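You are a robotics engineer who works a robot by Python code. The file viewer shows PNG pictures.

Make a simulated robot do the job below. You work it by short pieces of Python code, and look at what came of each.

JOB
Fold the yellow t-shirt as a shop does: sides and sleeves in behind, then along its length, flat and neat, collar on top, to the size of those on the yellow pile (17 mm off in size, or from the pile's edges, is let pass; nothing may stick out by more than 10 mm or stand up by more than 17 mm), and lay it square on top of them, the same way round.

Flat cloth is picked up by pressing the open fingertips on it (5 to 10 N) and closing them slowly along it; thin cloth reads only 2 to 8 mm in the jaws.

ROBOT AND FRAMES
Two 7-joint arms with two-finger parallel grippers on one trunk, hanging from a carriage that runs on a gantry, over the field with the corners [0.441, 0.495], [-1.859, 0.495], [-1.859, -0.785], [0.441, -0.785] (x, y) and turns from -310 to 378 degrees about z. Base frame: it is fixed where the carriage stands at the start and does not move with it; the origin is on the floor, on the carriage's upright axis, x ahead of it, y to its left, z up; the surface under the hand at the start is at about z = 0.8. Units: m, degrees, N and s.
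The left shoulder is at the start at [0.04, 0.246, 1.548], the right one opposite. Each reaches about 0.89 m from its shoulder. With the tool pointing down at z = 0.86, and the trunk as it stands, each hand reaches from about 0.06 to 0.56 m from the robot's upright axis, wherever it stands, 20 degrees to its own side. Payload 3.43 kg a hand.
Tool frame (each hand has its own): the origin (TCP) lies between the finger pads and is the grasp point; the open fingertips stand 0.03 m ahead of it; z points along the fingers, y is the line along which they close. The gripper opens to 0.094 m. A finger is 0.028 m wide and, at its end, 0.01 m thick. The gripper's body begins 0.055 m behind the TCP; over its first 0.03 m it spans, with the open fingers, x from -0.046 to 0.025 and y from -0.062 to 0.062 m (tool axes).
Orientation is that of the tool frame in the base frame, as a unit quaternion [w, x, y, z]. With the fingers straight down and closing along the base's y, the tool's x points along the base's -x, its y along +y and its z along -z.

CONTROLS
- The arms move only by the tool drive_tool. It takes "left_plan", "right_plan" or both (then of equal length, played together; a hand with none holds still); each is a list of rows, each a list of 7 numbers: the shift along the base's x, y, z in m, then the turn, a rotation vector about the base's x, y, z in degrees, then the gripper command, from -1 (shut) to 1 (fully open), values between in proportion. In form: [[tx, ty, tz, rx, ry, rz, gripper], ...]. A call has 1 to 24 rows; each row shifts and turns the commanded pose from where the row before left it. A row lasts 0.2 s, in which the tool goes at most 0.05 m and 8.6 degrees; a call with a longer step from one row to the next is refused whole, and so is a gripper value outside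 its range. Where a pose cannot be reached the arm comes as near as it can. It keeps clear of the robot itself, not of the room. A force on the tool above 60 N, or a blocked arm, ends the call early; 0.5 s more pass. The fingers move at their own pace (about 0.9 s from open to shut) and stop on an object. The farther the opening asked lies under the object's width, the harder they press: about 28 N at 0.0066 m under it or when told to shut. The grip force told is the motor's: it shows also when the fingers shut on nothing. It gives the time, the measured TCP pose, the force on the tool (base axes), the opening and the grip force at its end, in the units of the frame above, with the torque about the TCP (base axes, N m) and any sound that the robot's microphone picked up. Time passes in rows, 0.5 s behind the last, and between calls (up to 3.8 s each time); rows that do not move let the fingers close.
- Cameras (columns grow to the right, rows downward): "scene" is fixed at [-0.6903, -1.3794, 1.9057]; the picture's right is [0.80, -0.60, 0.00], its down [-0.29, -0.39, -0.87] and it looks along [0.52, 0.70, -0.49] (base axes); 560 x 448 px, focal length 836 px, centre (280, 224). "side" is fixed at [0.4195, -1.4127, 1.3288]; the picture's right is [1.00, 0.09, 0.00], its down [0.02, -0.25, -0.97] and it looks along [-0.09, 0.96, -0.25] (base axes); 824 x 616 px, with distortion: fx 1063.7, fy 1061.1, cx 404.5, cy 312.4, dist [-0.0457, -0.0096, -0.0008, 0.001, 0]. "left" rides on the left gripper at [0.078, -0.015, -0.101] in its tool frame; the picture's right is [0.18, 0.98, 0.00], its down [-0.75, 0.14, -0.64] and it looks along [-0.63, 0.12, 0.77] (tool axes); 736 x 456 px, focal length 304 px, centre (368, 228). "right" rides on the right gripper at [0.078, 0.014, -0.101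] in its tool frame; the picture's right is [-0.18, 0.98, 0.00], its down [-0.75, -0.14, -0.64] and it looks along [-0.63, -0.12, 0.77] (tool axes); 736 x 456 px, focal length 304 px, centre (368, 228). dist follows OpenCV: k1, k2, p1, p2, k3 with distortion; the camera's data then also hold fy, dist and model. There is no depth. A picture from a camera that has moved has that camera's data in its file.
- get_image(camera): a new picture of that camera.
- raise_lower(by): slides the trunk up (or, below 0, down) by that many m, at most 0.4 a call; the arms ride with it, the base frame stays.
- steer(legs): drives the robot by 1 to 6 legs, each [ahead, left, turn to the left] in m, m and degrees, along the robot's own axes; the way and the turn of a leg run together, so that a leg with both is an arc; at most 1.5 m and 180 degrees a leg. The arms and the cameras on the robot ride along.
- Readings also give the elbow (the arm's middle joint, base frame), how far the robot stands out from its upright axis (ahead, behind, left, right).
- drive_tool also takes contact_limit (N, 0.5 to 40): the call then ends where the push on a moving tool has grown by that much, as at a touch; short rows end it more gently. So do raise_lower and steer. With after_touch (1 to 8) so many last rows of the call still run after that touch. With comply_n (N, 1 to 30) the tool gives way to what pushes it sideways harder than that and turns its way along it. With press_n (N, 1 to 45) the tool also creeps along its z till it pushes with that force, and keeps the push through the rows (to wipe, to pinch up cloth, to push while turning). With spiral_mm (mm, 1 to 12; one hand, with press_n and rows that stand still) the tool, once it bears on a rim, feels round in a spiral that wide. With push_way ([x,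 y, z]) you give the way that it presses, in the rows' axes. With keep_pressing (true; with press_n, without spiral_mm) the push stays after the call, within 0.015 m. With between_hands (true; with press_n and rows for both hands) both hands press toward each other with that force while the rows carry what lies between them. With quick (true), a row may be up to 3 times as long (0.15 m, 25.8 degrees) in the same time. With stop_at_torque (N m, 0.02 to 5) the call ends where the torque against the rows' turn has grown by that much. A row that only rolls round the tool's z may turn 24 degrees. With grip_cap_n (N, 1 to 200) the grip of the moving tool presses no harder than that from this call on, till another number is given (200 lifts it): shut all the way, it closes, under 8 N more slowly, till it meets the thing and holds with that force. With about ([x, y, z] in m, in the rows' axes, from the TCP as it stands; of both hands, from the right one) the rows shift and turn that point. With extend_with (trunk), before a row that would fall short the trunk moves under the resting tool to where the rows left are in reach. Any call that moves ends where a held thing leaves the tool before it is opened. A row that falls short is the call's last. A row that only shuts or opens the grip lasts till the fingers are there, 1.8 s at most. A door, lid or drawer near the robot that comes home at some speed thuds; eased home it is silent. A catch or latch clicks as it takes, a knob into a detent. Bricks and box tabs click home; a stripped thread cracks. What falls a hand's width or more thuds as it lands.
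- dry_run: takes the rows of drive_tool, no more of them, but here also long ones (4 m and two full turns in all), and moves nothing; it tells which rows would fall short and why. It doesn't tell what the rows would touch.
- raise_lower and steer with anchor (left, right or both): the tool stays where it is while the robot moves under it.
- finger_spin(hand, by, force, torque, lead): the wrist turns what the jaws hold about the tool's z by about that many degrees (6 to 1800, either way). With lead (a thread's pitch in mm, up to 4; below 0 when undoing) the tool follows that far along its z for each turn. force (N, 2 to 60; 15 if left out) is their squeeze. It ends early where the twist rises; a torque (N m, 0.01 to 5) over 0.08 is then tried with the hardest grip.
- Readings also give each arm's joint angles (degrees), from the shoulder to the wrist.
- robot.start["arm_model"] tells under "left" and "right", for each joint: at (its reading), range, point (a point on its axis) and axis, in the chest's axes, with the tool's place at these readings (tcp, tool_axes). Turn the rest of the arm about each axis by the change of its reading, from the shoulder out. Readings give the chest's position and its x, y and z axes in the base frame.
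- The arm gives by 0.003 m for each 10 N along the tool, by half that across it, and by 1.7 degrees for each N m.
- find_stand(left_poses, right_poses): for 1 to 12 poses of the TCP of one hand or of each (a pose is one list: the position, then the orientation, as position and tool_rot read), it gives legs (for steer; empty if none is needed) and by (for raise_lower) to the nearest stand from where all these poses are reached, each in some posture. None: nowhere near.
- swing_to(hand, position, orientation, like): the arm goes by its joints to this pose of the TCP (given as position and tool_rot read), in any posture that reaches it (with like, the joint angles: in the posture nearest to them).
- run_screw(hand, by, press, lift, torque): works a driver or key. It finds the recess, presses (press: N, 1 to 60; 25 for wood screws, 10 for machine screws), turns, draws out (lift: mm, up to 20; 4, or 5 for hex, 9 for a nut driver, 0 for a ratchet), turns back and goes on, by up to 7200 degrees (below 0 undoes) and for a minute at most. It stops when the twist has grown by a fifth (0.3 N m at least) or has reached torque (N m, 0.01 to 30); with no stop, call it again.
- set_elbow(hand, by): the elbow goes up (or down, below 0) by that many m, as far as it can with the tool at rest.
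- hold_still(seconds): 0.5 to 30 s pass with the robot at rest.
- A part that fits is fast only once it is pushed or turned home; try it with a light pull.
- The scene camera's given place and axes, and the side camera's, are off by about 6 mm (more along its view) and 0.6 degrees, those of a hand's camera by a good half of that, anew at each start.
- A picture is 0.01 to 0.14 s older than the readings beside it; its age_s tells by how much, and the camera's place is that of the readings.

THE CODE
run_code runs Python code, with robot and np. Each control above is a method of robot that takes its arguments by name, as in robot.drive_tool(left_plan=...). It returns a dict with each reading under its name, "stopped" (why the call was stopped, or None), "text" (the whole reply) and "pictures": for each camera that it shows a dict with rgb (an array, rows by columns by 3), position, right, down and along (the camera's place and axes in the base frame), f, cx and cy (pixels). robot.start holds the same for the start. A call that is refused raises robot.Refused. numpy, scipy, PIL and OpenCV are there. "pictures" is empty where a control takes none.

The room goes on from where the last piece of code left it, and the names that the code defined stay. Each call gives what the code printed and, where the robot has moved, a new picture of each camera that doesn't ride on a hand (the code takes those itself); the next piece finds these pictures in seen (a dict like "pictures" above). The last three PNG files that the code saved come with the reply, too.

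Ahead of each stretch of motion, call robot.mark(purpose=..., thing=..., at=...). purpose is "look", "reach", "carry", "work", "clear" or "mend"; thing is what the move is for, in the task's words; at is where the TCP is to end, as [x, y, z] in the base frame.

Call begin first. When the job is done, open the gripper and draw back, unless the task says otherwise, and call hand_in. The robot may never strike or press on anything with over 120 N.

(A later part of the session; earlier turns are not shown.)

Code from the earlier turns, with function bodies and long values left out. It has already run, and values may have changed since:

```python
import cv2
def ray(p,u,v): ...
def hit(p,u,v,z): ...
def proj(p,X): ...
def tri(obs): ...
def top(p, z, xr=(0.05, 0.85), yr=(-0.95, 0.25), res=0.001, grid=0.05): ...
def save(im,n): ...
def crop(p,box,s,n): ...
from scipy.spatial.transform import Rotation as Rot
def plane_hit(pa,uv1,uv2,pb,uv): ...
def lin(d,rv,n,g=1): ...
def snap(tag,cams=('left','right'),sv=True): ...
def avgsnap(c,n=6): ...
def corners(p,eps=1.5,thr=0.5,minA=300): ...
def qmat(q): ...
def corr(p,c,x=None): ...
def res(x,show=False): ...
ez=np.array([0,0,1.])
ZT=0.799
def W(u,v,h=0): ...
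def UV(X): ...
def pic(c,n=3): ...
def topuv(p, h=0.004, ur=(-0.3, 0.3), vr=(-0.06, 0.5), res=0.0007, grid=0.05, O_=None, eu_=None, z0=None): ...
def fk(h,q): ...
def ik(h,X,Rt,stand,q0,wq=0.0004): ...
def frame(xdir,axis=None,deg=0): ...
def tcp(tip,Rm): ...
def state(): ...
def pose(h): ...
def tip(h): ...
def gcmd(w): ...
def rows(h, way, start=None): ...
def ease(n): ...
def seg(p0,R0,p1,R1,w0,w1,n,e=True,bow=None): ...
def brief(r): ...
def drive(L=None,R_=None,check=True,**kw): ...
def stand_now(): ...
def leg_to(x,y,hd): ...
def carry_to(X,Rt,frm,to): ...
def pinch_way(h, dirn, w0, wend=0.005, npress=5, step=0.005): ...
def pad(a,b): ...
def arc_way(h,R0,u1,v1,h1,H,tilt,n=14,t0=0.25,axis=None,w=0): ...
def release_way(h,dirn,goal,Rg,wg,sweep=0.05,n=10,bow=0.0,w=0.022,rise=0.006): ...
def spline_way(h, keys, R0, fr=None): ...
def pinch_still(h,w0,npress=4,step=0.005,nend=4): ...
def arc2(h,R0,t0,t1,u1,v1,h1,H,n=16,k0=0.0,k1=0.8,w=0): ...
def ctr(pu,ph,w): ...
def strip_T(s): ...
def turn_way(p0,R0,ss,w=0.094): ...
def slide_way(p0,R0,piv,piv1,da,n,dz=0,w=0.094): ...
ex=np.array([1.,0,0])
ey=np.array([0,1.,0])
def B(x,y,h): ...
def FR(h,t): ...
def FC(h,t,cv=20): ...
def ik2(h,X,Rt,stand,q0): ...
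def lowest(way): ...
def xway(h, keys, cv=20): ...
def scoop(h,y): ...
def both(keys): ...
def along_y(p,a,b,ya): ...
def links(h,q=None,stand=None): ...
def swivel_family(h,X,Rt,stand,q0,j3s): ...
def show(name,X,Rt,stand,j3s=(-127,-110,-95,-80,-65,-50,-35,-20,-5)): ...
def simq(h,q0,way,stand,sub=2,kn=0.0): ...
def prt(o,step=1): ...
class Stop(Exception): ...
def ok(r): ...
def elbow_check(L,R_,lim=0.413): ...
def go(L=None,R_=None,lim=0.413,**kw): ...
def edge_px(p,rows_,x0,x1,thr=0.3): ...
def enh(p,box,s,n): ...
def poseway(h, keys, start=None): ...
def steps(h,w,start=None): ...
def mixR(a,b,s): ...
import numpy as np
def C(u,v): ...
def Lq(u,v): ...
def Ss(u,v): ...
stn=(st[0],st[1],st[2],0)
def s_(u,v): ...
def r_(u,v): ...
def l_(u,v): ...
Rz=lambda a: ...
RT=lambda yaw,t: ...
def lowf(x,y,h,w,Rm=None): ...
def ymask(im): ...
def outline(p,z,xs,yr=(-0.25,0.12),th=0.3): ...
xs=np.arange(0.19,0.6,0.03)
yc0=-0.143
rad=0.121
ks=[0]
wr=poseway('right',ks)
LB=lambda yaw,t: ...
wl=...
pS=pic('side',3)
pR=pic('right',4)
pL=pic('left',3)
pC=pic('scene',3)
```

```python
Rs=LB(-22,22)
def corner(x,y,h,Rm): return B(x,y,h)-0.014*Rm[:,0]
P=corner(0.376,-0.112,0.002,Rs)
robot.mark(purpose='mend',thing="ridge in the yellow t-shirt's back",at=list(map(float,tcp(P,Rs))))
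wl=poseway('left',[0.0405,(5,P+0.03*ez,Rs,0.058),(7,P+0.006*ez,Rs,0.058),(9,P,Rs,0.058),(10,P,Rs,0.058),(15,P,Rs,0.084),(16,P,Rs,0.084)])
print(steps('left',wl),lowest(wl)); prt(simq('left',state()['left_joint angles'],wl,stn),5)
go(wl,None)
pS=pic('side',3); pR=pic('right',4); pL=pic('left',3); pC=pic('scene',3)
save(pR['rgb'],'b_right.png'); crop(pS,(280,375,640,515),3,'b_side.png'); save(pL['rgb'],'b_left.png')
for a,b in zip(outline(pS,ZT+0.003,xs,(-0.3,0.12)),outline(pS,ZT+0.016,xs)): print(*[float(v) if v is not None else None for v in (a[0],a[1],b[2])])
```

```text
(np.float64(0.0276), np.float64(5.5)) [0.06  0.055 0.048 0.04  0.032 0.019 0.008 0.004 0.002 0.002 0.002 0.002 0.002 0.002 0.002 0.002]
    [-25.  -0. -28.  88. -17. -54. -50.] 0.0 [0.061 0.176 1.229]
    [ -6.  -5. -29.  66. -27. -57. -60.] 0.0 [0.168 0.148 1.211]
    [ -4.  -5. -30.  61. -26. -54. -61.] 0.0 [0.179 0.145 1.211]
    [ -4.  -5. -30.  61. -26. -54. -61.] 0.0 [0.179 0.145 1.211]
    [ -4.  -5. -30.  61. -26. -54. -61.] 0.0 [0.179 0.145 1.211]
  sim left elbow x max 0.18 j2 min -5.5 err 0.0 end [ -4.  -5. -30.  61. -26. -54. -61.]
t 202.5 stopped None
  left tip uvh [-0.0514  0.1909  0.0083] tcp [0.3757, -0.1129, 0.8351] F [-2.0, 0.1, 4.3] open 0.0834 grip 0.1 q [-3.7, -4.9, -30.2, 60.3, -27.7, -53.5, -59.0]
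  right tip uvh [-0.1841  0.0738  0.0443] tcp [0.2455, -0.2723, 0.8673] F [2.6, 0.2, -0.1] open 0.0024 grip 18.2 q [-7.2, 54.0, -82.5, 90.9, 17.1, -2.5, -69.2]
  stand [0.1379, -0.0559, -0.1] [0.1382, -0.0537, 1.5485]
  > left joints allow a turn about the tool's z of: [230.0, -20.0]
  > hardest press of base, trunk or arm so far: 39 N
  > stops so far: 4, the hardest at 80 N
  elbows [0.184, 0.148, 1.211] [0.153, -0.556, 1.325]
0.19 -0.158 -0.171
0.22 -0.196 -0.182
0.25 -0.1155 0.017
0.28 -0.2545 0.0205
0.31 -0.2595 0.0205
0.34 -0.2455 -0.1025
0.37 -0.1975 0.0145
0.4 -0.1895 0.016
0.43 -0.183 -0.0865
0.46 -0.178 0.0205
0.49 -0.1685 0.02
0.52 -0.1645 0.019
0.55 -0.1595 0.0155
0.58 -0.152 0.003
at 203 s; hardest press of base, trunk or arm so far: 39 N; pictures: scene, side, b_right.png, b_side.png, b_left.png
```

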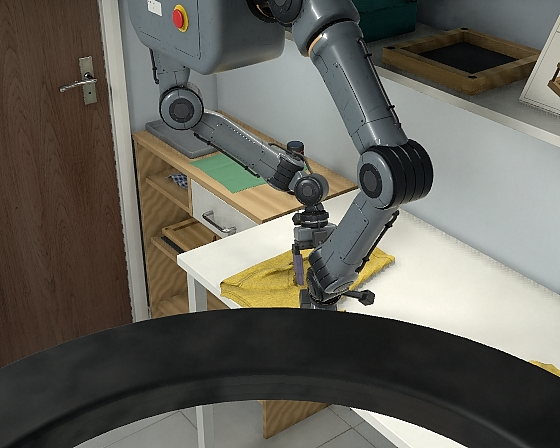

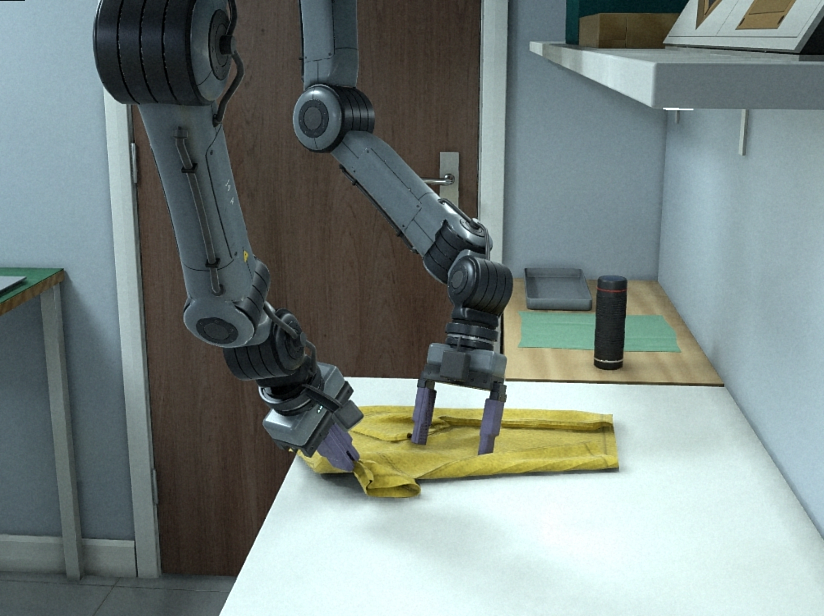

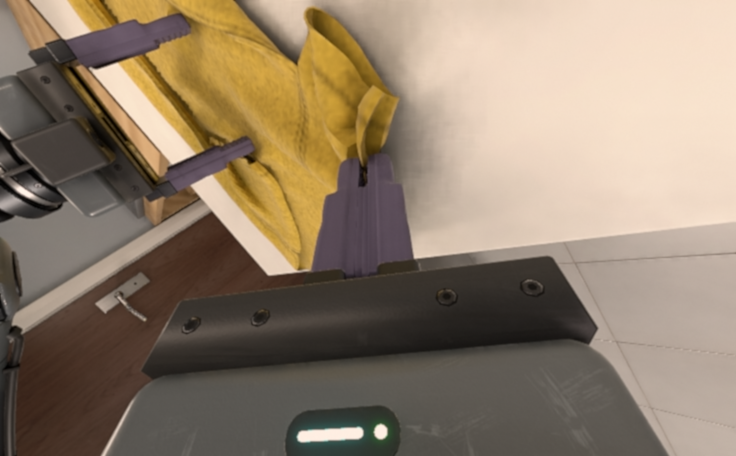

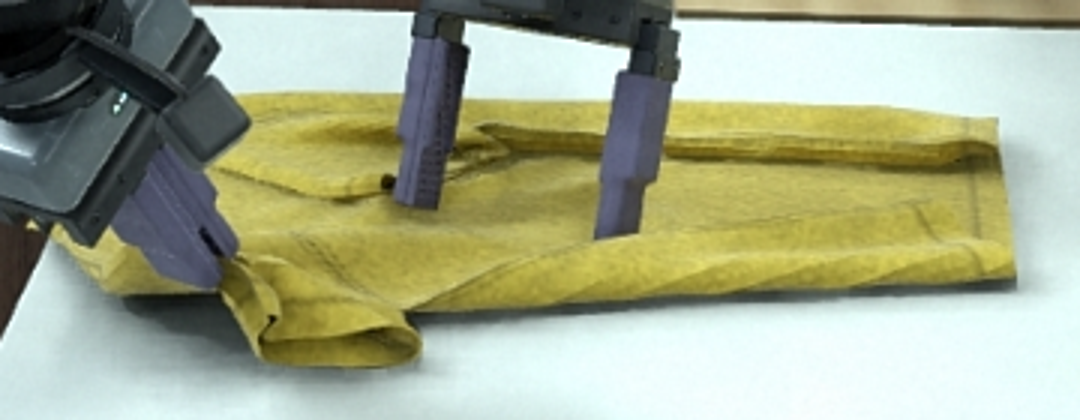

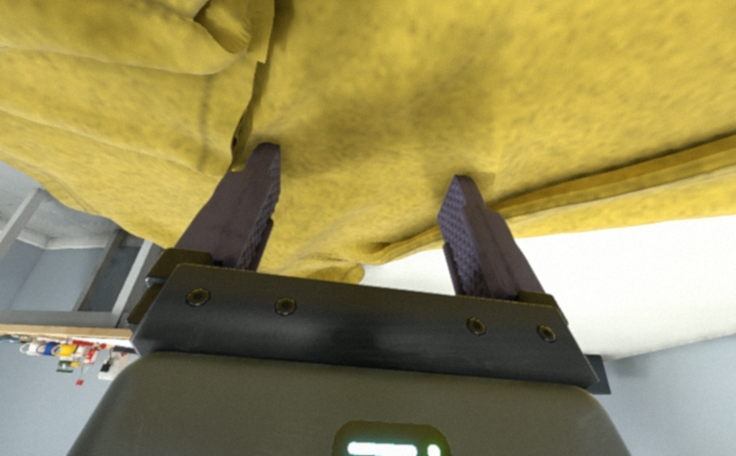

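```python
robot.mark(purpose='mend',thing="yellow t-shirt's right crease line",at=[0.262,-0.075,0.91])
wl=poseway('left',[0.0834,(2,P+0.025*ez,Rs,0.084),(7,B(0.268,-0.075,0.085),LB(2,12),0.09)])
print(steps('left',wl),lowest(wl))
go(wl,None)
pS=pic('side',3); pR=pic('right',3); pL=pic('left',4); pC=pic('scene',3)
save(top(pL,ZT+0.008,(0.13,0.65),(-0.3,0.08),0.0006),'b_top.png'); save(top(pC,ZT+0.008,(0.13,0.65),(-0.3,0.08),0.0006),'b_top2.png')
for a,b,c in zip(outline(pS,ZT+0.003,xs,(-0.3,0.12)),outline(pS,ZT+0.012,xs),outline(pC,ZT+0.01,xs)): print(*[float(v) if v is not None else None for v in (a[0],a[1],b[2],c[2])])
```

```text
(np.float64(0.0385), np.float64(5.19)) [0.015 0.027 0.038 0.05  0.061 0.072 0.082]
  sim left elbow x max 0.175 j2 min -4.5 err 0.0 end [-23.  13. -51.  97.   6. -64. -43.]
t 205.3 stopped None
  left tip uvh [-0.1475  0.2517  0.0839] tcp [0.2678, -0.0696, 0.9123] F [-1.4, 0.8, 0.2] open 0.0909 grip 0.1 q [-23.1, 12.0, -50.5, 97.1, 7.4, -63.7, -44.8]
  right tip uvh [-0.1847  0.0736  0.0441] tcp [0.245, -0.2725, 0.8671] F [0.9, 0.9, -0.4] open 0.0024 grip 18.2 q [-7.3, 53.9, -82.5, 90.8, 17.1, -2.5, -69.2]
  stand [0.138, -0.0559, -0.1] [0.1382, -0.0537, 1.5485]
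  > left joints allow a turn about the tool's z of: [260.0, -70.0]
  > hardest press of base, trunk or arm so far: 39 N
  > stops so far: 4, the hardest at 80 N
  elbows [0.065, 0.239, 1.231] [0.153, -0.555, 1.325]
0.19 -0.159 -0.1645 0.0185
0.22 -0.192 -0.1785 0.0225
0.25 -0.158 0.0285 0.025
0.28 -0.256 0.0315 0.0185
0.31 -0.26 0.032 0.0295
0.34 -0.241 0.0295 0.0295
0.37 -0.1985 0.026 0.031
0.4 -0.1915 0.0275 0.0175
0.43 -0.1835 0.0315 0.0345
0.46 -0.1785 0.032 0.036
0.49 -0.17 0.0315 0.035
0.52 -0.1655 0.0305 0.0325
0.55 -0.16 0.0275 -0.1005
0.58 -0.1515 0.0145 -0.082
at 205 s; hardest press of base, trunk or arm so far: 39 N; pictures: scene, side, b_top.png, b_top2.png
```

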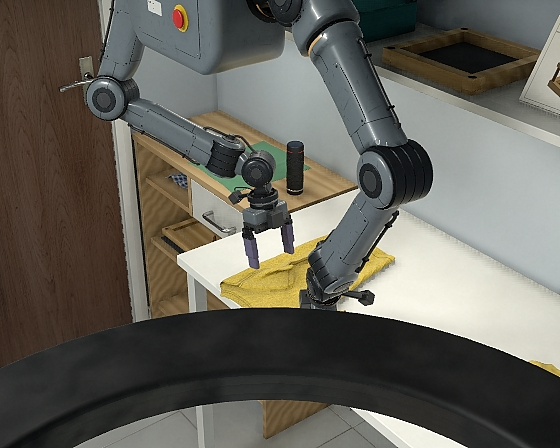

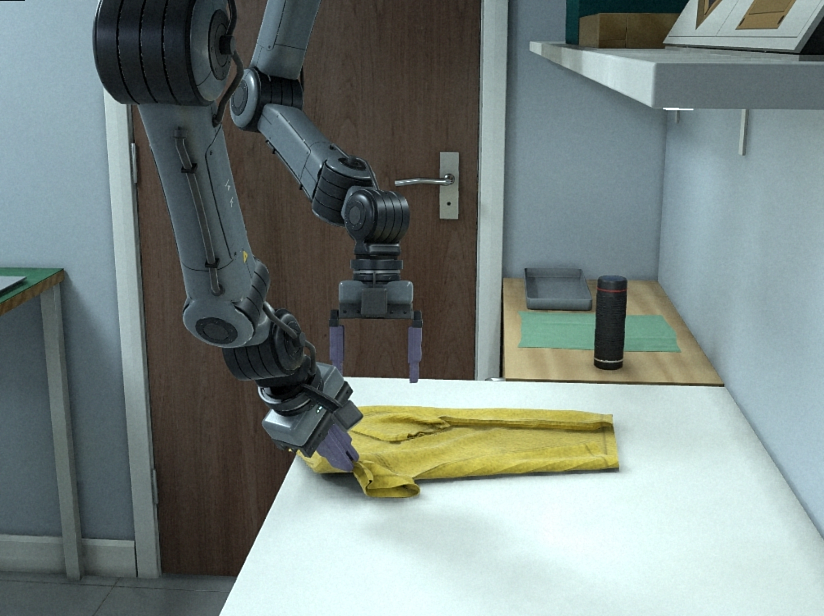

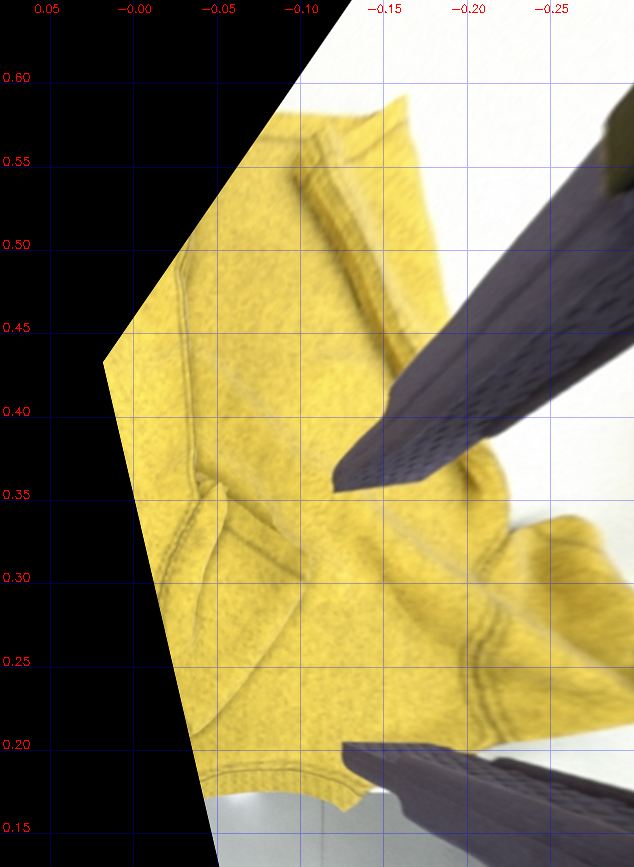

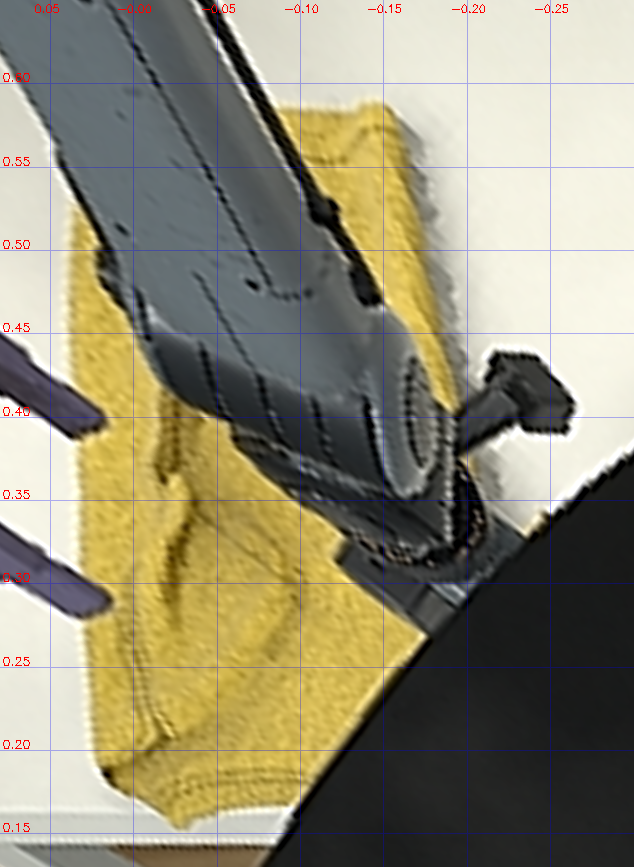

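```python
Ry=lambda a: Rot.from_euler('y',a,degrees=True).as_matrix()
for yaw,t in ((-35,-58),(-45,-55),(-55,-55)):
    Rp=Rz(yaw)@Ry(t)@frame(ey); T=B(0.201,-0.134,0.0105)
    wl=poseway('left',[0.09,(8,T+0.03*ez-0.01*Rp[:,2],Rp,0.0),(11,T,Rp,0)])
    print(yaw,t,steps('left',wl),lowest([(X,R_,0) for X,R_,_ in wl[-1:]])); prt(simq('left',state()['left_joint angles'],wl,stn),4)
```

```text
-35 -58 (np.float64(0.0222), np.float64(8.2)) [0.002]
    [-21.  16. -62.  97.  21. -56. -50.] 0.0 [0.073 0.258 1.231]
    [-20.  13. -84.  78.  48. -20. -65.] 0.0 [0.066 0.241 1.231]
    [-20.   0. -87.  41.  56.  13. -61.] 0.0 [0.064 0.162 1.229]
    [-20.  -9. -76.  23.  52.  27. -61.] 0.0 [0.072 0.107 1.236]
-45 -55 (np.float64(0.0212), np.float64(8.54)) [0.002]
    [-21.  16. -61.  97.  18. -57. -50.] 0.0 [0.073 0.259 1.232]
    [-19.  17. -83.  82.  41. -22. -67.] 0.0 [0.074 0.262 1.232]
    [-16.  10. -89.  57.  46.   7. -70.] 0.0 [0.084 0.22  1.222]
    [-16.   4. -87.  45.  44.  12. -67.] 0.0 [0.087 0.188 1.22 ]
-55 -55 (np.float64(0.0204), np.float64(9.28)) [0.002]
    [-21.  16. -60.  97.  16. -56. -50.] 0.0 [0.071 0.261 1.232]
    [-18.  20. -80.  85.  33. -21. -69.] 0.0 [0.08  0.28  1.234]
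    [-13.  16. -89.  64.  35.   7. -76.] 0.0 [0.102 0.253 1.222]
    [-13.  11. -87.  53.  34.  12. -74.] 0.0 [0.104 0.224 1.218]
at 205 s; hardest press of base, trunk or arm so far: 39 N; pictures: none, as the robot has not moved
```

```python
Rp=Rz(-45)@Ry(-55)@frame(ey); T=B(0.201,-0.135,0.0105)
robot.mark(purpose='work',thing="yellow t-shirt's right side and sleeve, folded in",at=[0.245,-0.052,0.868])
wl=poseway('left',[0.09,(8,T+0.028*ez-0.004*Rp[:,2],Rp,0.0),(10,T+0.004*ez,Rp,0),(12,T,Rp,0)])
print(steps('left',wl),lowest([(X,R_,0) for X,R_,_ in wl]))
go(wl,None)
yc0=-0.156; rad=0.107
ks=[0]
for i,a,yaw,t,x,tb in ((3,48,-24,31,0.25,2),(6,78,-12,22,0.246,6),(9,108,2,12,0.243,10),(12,136,13,4,0.24,13),(15,160,22,0,0.238,15)):
    ks.append((i,B(x,yc0-rad*np.cos(np.radians(a)),0.004+(rad-0.002)*np.sin(np.radians(a))),Ry(tb)@RT(yaw,t),0))
wr=poseway('right',ks); print(steps('right',wr))
go(None,wr)
pS=pic('side',3); pR=pic('right',4); pL=pic('left',3); pC=pic('scene',3)
save(top(pR,ZT+0.01,(0.13,0.45),(-0.2,0.08),0.0004),'b_top.png'); crop(pS,(280,375,640,505),3,'b_side.png'); save(pL['rgb'],'b_left.png')
for a,b,c in zip(outline(pS,ZT+0.003,xs),outline(pC,ZT+0.005,xs),outline(pR,ZT+0.006,xs)): print(*[float(v) if v is not None else None for v in (a[0],a[1],b[1],c[1],c[2])])
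```

```text
(np.float64(0.0215), np.float64(8.54)) [0.079 0.075 0.069 0.063 0.056 0.048 0.041 0.033 0.018 0.006 0.003 0.002]
  sim left elbow x max 0.087 j2 min 4.1 err 0.0 end [-16.   4. -88.  45.  45.  12. -66.]
t 208.0 stopped None
  left tip uvh [-0.2215  0.202   0.0108] tcp [0.1839, -0.1173, 0.827] F [-1.5, 1.1, 3.3] open 0.0 grip 18.8 q [-14.2, 4.0, -91.8, 43.5, 46.9, 9.7, -62.8]
  right tip uvh [-0.1848  0.0737  0.0441] tcp [0.2449, -0.2724, 0.8671] F [1.0, 1.8, -0.5] open 0.0024 grip 18.1 q [-7.3, 53.9, -82.5, 90.8, 17.1, -2.4, -69.2]
  stand [0.138, -0.0558, -0.1] [0.1382, -0.0536, 1.5486]
  > left joints allow a turn about the tool's z of: [140.0, -220.0]
  > hardest press of base, trunk or arm so far: 39 N
  > stops so far: 4, the hardest at 80 N
  elbows [0.094, 0.185, 1.219] [0.153, -0.555, 1.325]
(np.float64(0.0209), np.float64(5.95))
  sim right elbow x max 0.29 j2 min 11.2 err 0.0 end [ 19.  11. -87.  75. -59. -49. -63.]
t 211.5 stopped None
  left tip uvh [-0.2215  0.2018  0.0109] tcp [0.1838, -0.1175, 0.827] F [-1.5, 1.5, 3.4] open 0.0 grip 19.2 q [-14.2, 4.0, -91.8, 43.5, 47.0, 9.8, -62.8]
  right tip uvh [-0.1739  0.275   0.0392] tcp [0.2465, -0.0561, 0.8672] F [1.1, 0.9, 0.8] open 0.0024 grip 18.2 q [19.3, 11.2, -87.8, 75.3, -59.0, -48.6, -63.0]
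  stand [0.138, -0.0559, -0.1] [0.1382, -0.0538, 1.5485]
  > right joints allow a turn about the tool's z of: [300.0, -150.0]
  > hardest press of base, trunk or arm so far: 39 N
  > stops so far: 4, the hardest at 80 N
  elbows [0.094, 0.185, 1.219] [0.291, -0.3351, 1.23]
0.19 -0.1445 None -0.1685 0.015
0.22 -0.148 -0.1385 -0.1625 0.0175
0.25 -0.146 -0.1535 -0.1575 0.02
0.28 -0.1425 -0.1455 -0.151 0.022
0.31 -0.132 -0.137 -0.1495 -0.0825
0.34 -0.138 -0.1455 None None
0.37 -0.1415 -0.1485 None None
0.4 -0.147 -0.152 None None
0.43 -0.152 -0.157 None None
0.46 -0.1565 -0.16 None None
0.49 -0.1575 -0.163 None None
0.52 -0.1615 -0.1655 None None
0.55 -0.159 -0.1645 None None
0.58 -0.1015 -0.153 None None
at 213 s; hardest press of base, trunk or arm so far: 39 N; pictures: scene, side, b_top.png, b_side.png, b_left.png
```

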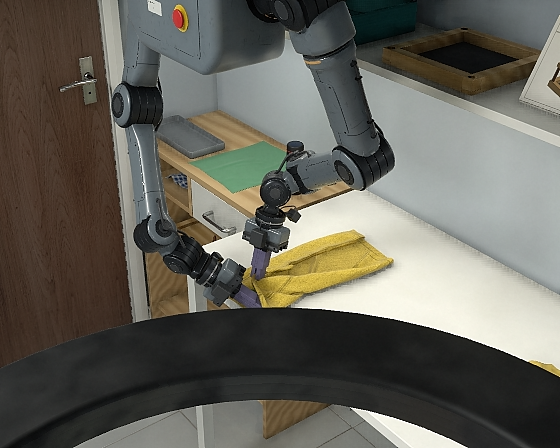

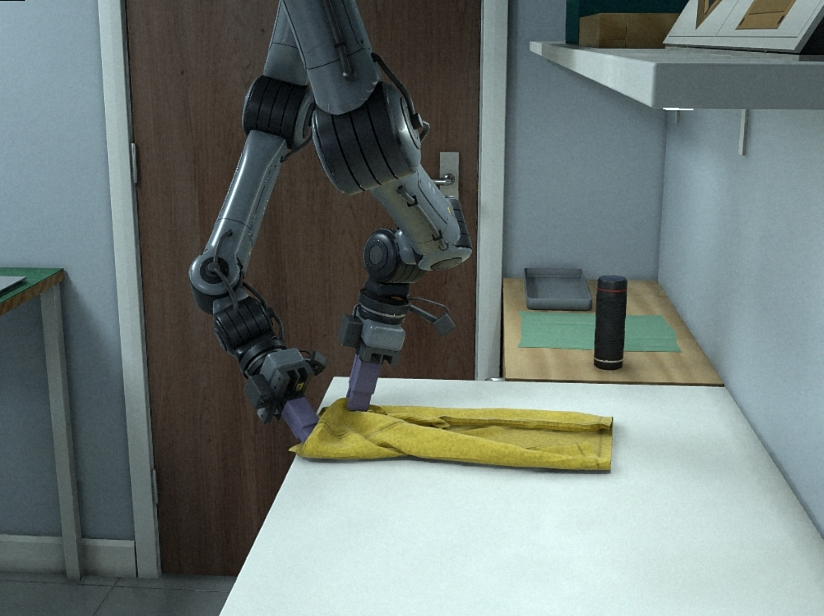

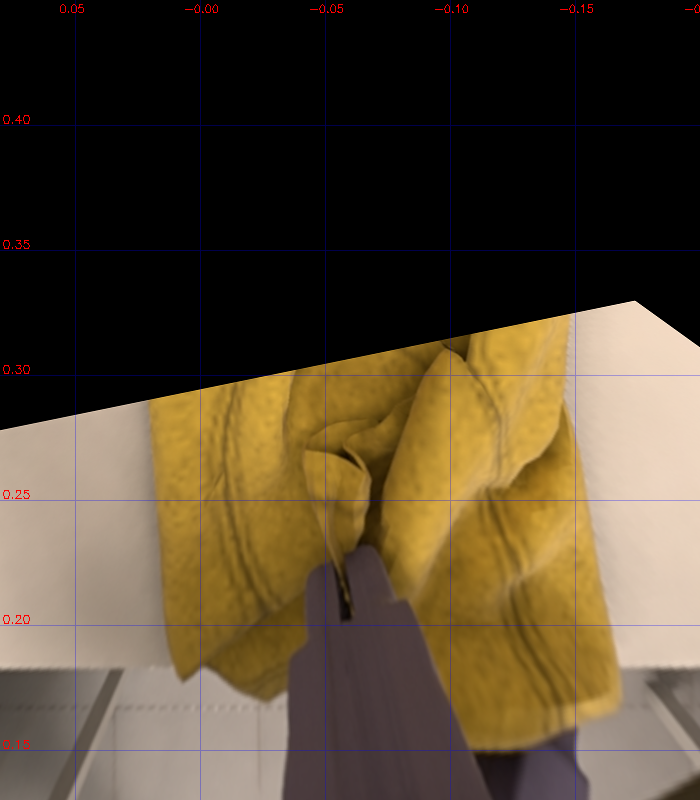

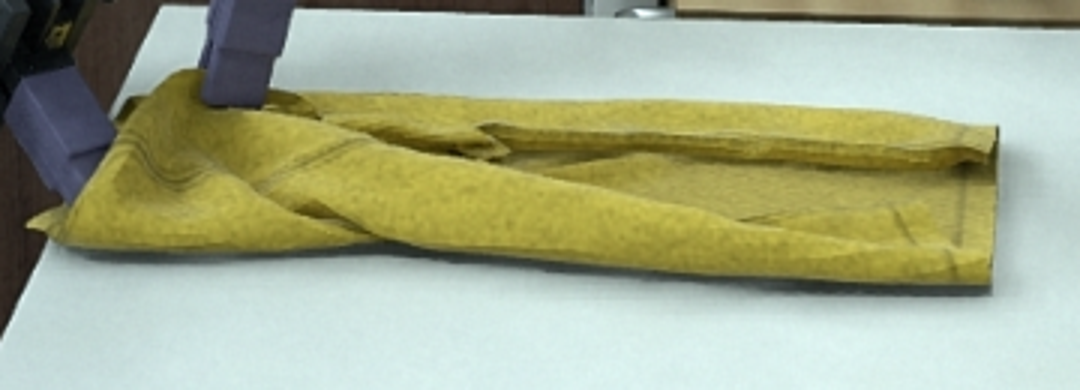

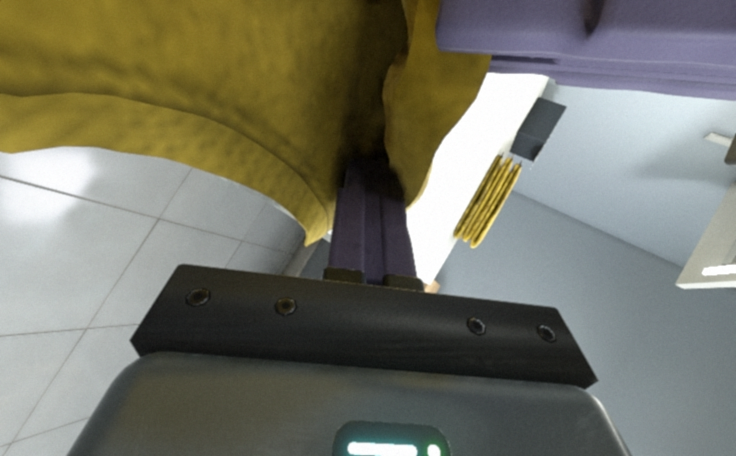

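```python
crop(pR,(230,0,600,290),3,'b_right.png'); pC=pic('scene',8); crop(pC,(215,220,400,315),6,'b_scene.png'); enh(pS,(285,385,470,470),6,'b_side.png')
```

```text
at 216 s; hardest press of base, trunk or arm so far: 39 N; pictures: b_right.png, b_scene.png, b_side.png
```

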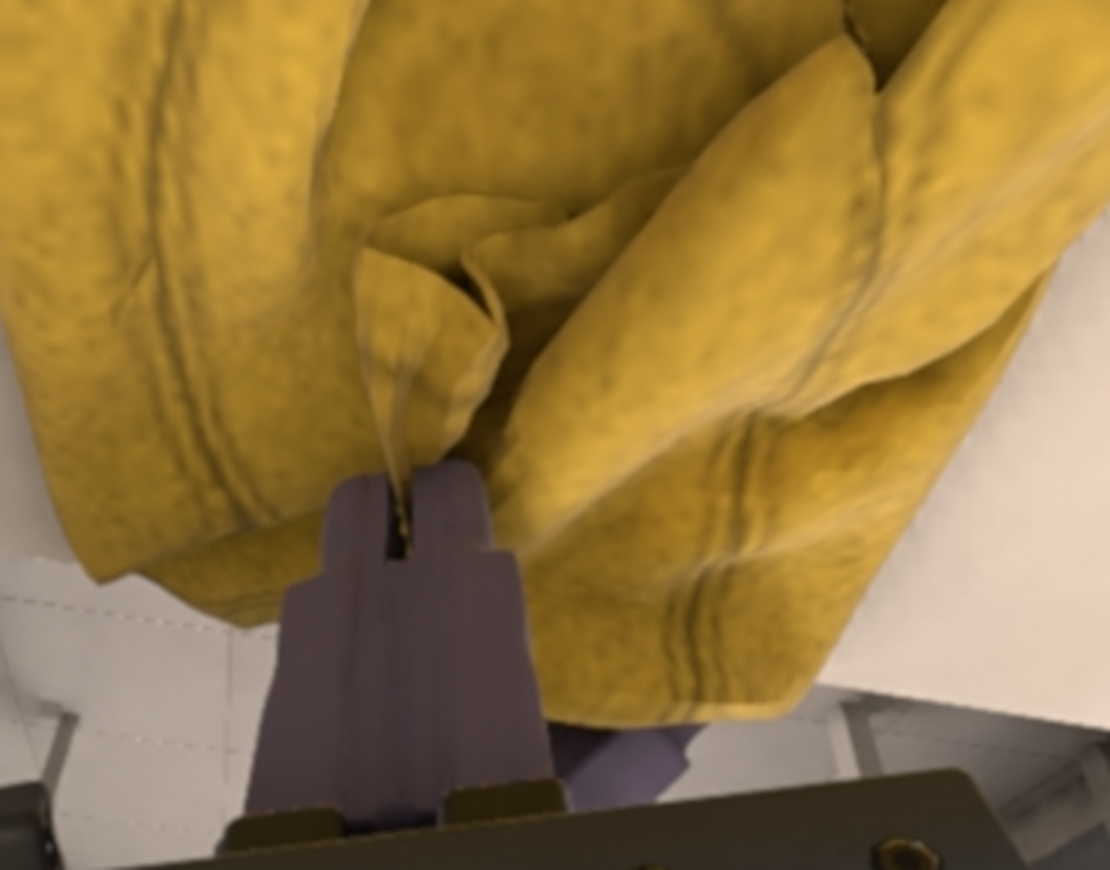

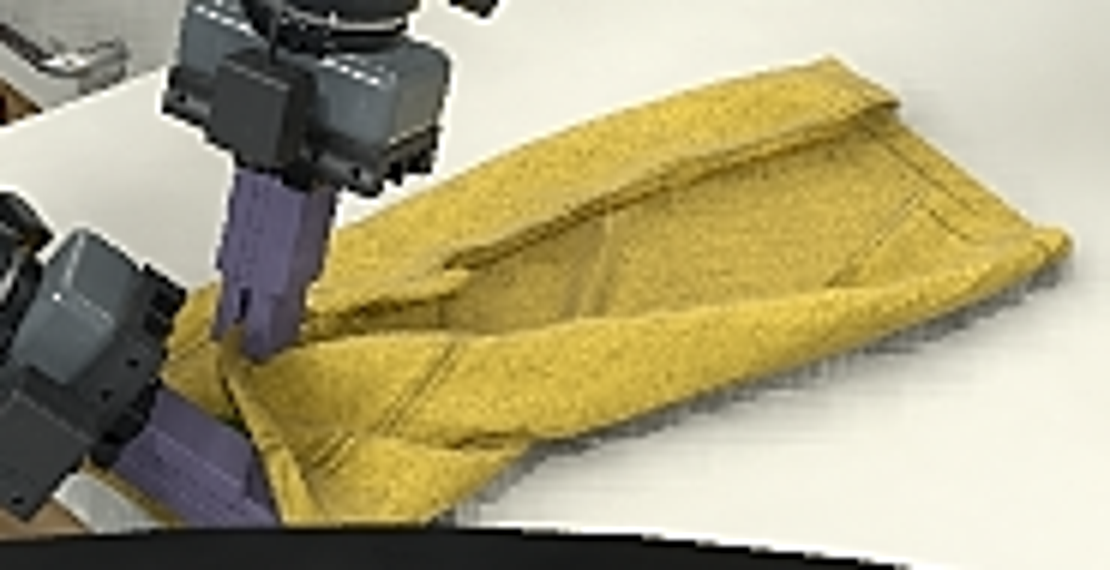

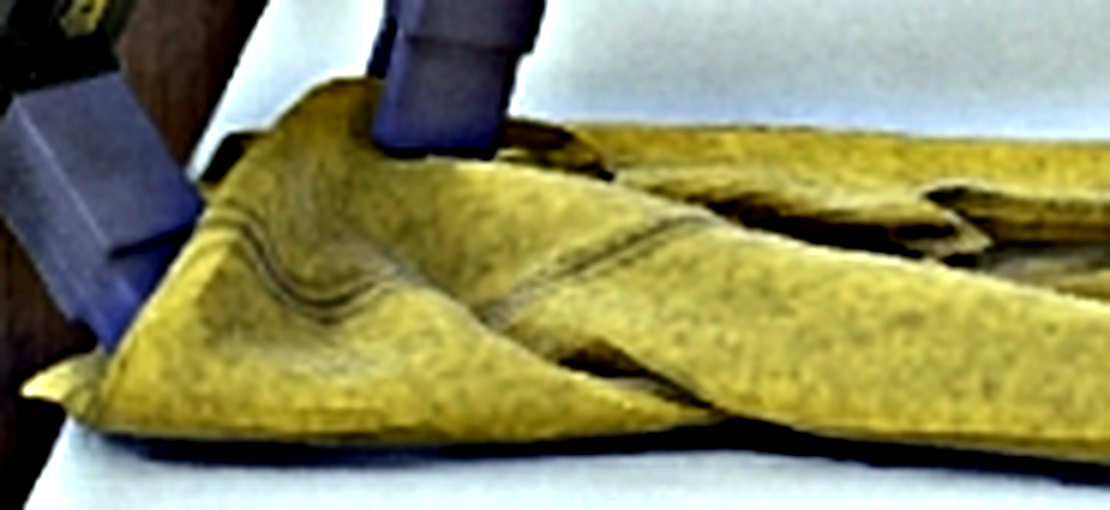

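```python
print('underarm top',tri([(pS,285+705/6,385+218/6),(pC,215+455/6,220+335/6),(pR,230+870/3,70/3)]))
print('hem flap corner',tri([(pS,280+895/3,375+207/3),(pC,215+915/6,220+198/6)]))
print('hem R',tri([(pS,280+992/3,375+268/3),(pC,215+1072/6,220+243/6)]))
print('hem L',tri([(pS,280+998/3,375+127/3),(pC,215+832/6,220+60/6)]))
print('hem L free',tri([(pS,280+992/3,375+160/3),(pC,215+900/6,220+102/6)]))
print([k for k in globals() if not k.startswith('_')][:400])
```

```text
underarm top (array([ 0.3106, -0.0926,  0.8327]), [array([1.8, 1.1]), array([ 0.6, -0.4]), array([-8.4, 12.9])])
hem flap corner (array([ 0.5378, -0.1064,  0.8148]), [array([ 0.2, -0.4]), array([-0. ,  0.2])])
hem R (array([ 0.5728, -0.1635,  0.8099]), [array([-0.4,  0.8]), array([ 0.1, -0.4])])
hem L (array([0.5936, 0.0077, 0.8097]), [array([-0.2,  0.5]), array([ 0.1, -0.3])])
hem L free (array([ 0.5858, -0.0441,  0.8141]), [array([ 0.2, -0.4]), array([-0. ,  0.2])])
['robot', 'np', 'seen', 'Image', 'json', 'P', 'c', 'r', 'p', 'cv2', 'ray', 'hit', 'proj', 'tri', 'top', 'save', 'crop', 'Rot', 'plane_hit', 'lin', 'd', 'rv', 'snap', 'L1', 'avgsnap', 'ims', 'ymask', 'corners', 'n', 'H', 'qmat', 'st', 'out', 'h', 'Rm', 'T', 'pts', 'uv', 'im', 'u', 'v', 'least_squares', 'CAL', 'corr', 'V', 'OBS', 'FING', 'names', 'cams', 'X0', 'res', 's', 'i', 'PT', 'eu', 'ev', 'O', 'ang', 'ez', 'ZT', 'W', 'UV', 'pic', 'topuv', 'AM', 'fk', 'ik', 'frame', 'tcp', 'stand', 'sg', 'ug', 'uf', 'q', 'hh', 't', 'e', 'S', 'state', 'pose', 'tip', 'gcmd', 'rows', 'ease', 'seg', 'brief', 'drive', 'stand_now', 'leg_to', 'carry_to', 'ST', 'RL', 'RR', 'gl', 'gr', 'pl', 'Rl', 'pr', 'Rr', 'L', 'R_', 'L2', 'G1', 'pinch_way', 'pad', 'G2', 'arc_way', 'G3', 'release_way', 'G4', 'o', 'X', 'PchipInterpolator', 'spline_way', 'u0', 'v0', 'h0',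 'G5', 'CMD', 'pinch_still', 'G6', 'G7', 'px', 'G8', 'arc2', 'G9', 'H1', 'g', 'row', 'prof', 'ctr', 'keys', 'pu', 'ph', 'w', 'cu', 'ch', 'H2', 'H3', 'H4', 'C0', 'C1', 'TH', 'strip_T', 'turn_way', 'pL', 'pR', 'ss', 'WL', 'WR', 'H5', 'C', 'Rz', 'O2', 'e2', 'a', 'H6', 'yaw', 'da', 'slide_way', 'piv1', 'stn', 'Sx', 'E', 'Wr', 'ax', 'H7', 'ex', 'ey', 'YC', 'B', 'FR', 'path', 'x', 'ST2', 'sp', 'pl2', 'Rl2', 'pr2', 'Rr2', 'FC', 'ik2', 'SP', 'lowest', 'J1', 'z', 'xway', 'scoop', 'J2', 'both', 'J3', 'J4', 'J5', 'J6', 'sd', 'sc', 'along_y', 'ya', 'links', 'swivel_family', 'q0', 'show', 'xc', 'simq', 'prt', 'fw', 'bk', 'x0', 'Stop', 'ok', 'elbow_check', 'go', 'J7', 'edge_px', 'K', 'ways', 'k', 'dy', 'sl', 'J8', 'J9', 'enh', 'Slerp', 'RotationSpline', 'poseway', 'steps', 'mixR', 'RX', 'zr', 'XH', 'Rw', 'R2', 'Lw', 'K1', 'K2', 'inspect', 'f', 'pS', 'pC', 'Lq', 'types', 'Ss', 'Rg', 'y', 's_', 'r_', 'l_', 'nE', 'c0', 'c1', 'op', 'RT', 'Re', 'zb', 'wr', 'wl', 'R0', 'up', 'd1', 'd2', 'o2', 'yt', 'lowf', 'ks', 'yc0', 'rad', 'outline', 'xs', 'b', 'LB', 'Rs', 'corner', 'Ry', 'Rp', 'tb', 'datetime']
at 216 s; hardest press of base, trunk or arm so far: 39 N; pictures: none, as the robot has not moved
```

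```python
robot.mark(purpose='mend',thing="yellow t-shirt's tucked right sleeve",at=[0.28,-0.19,0.925])
wr=poseway('right',[0,(3,B(0.255,-0.085,0.074),Ry(12)@RT(12,4),0),(6,B(0.268,-0.135,0.097),Ry(8)@RT(0,12),0),(9,B(0.276,-0.18,0.096),Ry(4)@RT(-12,22),0)])
print(steps('right',wr))
go(None,wr)
pS=pic('side',3); pR=pic('right',4); pL=pic('left',3); pC=pic('scene',3)
save(pR['rgb'],'b_right.png'); crop(pS,(280,345,640,505),3,'b_side.png'); save(pL['rgb'],'b_left.png')
```

```text
(np.float64(0.0215), np.float64(5.46))
  sim right elbow x max 0.289 j2 min 14.3 err 0.0 end [  8.  51. -82. 108. -18. -35. -67.]
t 218.1 stopped None
  left tip uvh [-0.2217  0.2019  0.0108] tcp [0.1837, -0.1174, 0.827] F [0.0, -0.1, 3.2] open 0.0 grip 19.2 q [-14.2, 4.0, -91.8, 43.5, 46.9, 9.7, -62.8]
  right tip uvh [-0.1537  0.148   0.0964] tcp [0.275, -0.1904, 0.9233] F [0.5, 0.7, -0.1] open 0.0024 grip 18.0 q [8.4, 51.0, -82.2, 108.2, -17.6, -34.5, -66.7]
  stand [0.138, -0.0558, -0.1] [0.1382, -0.0536, 1.5485]
  > right joints allow a turn about the tool's z of: [310.0, -130.0]
  > hardest press of base, trunk or arm so far: 39 N
  > stops so far: 4, the hardest at 80 N
  elbows [0.094, 0.185, 1.219] [0.216, -0.544, 1.314]
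at 218 s; hardest press of base, trunk or arm so far: 39 N; pictures: scene, side, b_right.png, b_side.png, b_left.png
```

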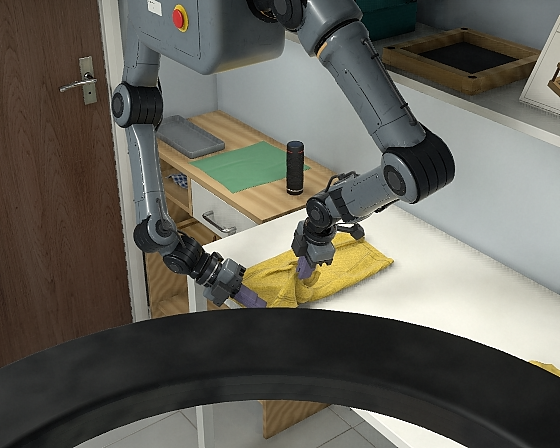

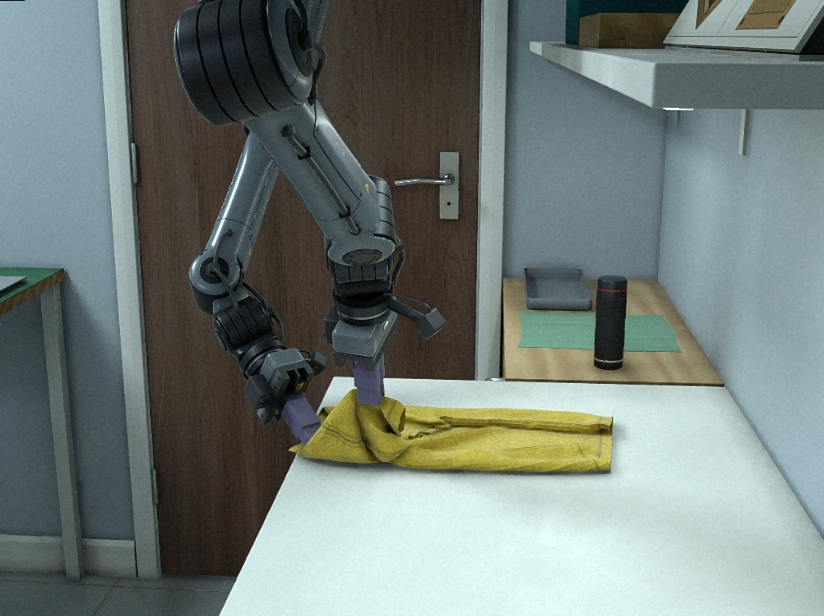

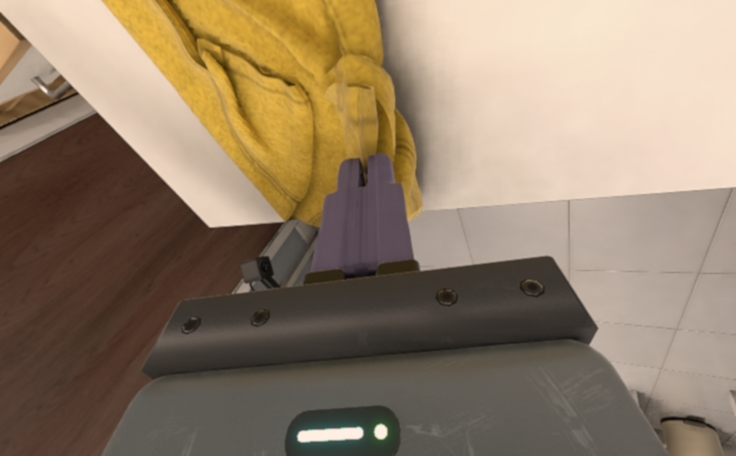

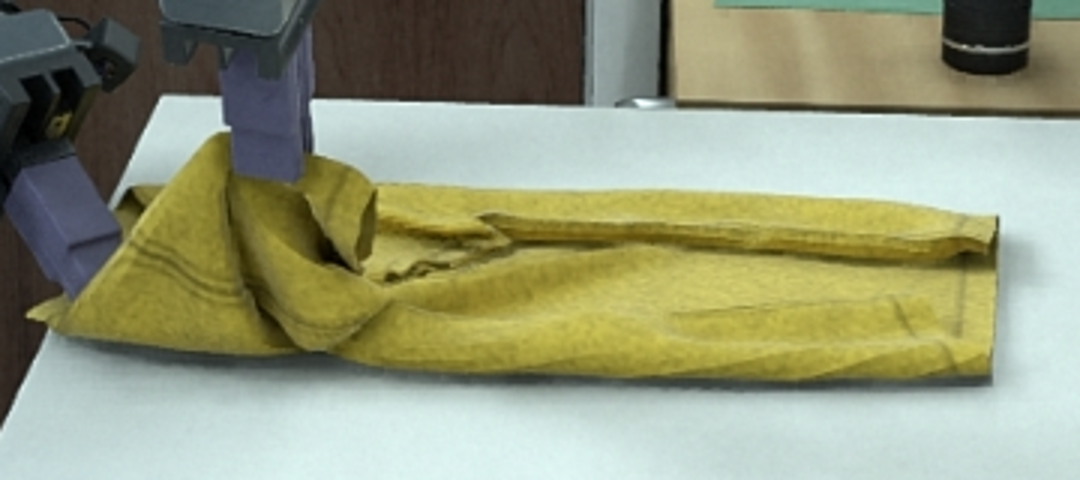

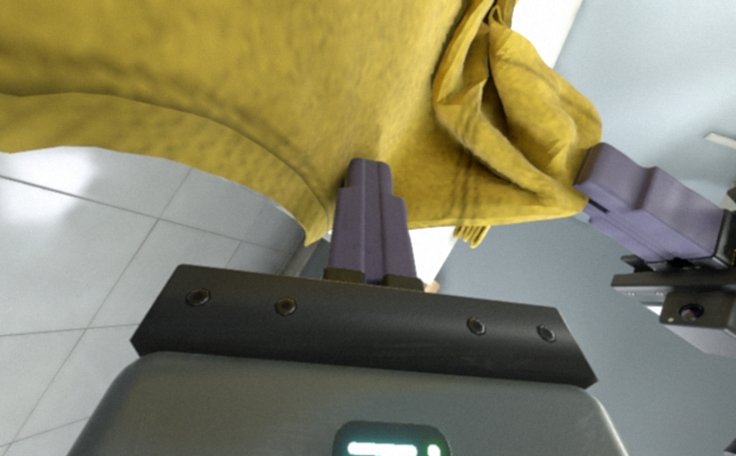

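```python
robot.mark(purpose='mend',thing="yellow t-shirt's right sleeve, laid out flat",at=[0.27,-0.28,0.845])
Re=RT(-25,25); P=B(0.272,-0.268,0.017)
wr=poseway('right',[0,(3,B(0.274,-0.232,0.066),RT(-20,25),0),(6,B(0.272,-0.264,0.03),Re,0),(8,P,Re,0),(9,P+0.003*ez,Re,0.014),(10,P+0.006*ez,Re,0.022),(11,P+0.008*ez,Re,0.024),(14,B(0.27,-0.28,0.065),RT(-15,20),0.03),(19,B(0.32,-0.235,0.12),RT(0,0),0.07)])
print(steps('right',wr),lowest(wr))
go(None,wr)
pS=pic('side',3); pR=pic('right',4); pL=pic('left',3); pC=pic('scene',3)
save(pR['rgb'],'b_right.png'); crop(pS,(280,375,640,525),3,'b_side.png'); save(top(pR,ZT+0.008,(0.13,0.5),(-0.36,0.08),0.0005),'b_top.png')
```

```text
(np.float64(0.026), np.float64(4.99)) [0.082 0.072 0.062 0.049 0.036 0.026 0.017 0.013 0.013 0.014 0.016 0.025 0.041 0.056 0.069 0.082 0.095 0.107 0.12 ]
  sim right elbow x max 0.255 j2 min 46.2 err 0.0 end [ 16.  46. -76. 110. -52. -57. -54.]
t 222.9 stopped None
  left tip uvh [-0.2216  0.2018  0.0109] tcp [0.1837, -0.1175, 0.827] F [-0.5, 1.2, 1.9] open 0.0 grip 19.3 q [-14.2, 4.0, -91.8, 43.5, 46.9, 9.8, -62.8]
  right tip uvh [-0.1166  0.0869  0.1201] tcp [0.3204, -0.235, 0.9491] F [0.1, 0.9, -0.3] open 0.0705 grip 0.1 q [15.8, 46.0, -75.8, 110.3, -52.5, -56.7, -53.6]
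  stand [0.138, -0.0559, -0.1] [0.1382, -0.0537, 1.5485]
  > right joints allow a turn about the tool's z of: [360.0, -160.0]
  > hardest press of base, trunk or arm so far: 39 N
  > stops so far: 4, the hardest at 80 N
  elbows [0.094, 0.185, 1.219] [0.2551, -0.523, 1.303]
at 223 s; hardest press of base, trunk or arm so far: 39 N; pictures: scene, side, b_right.png, b_side.png, b_top.png
```

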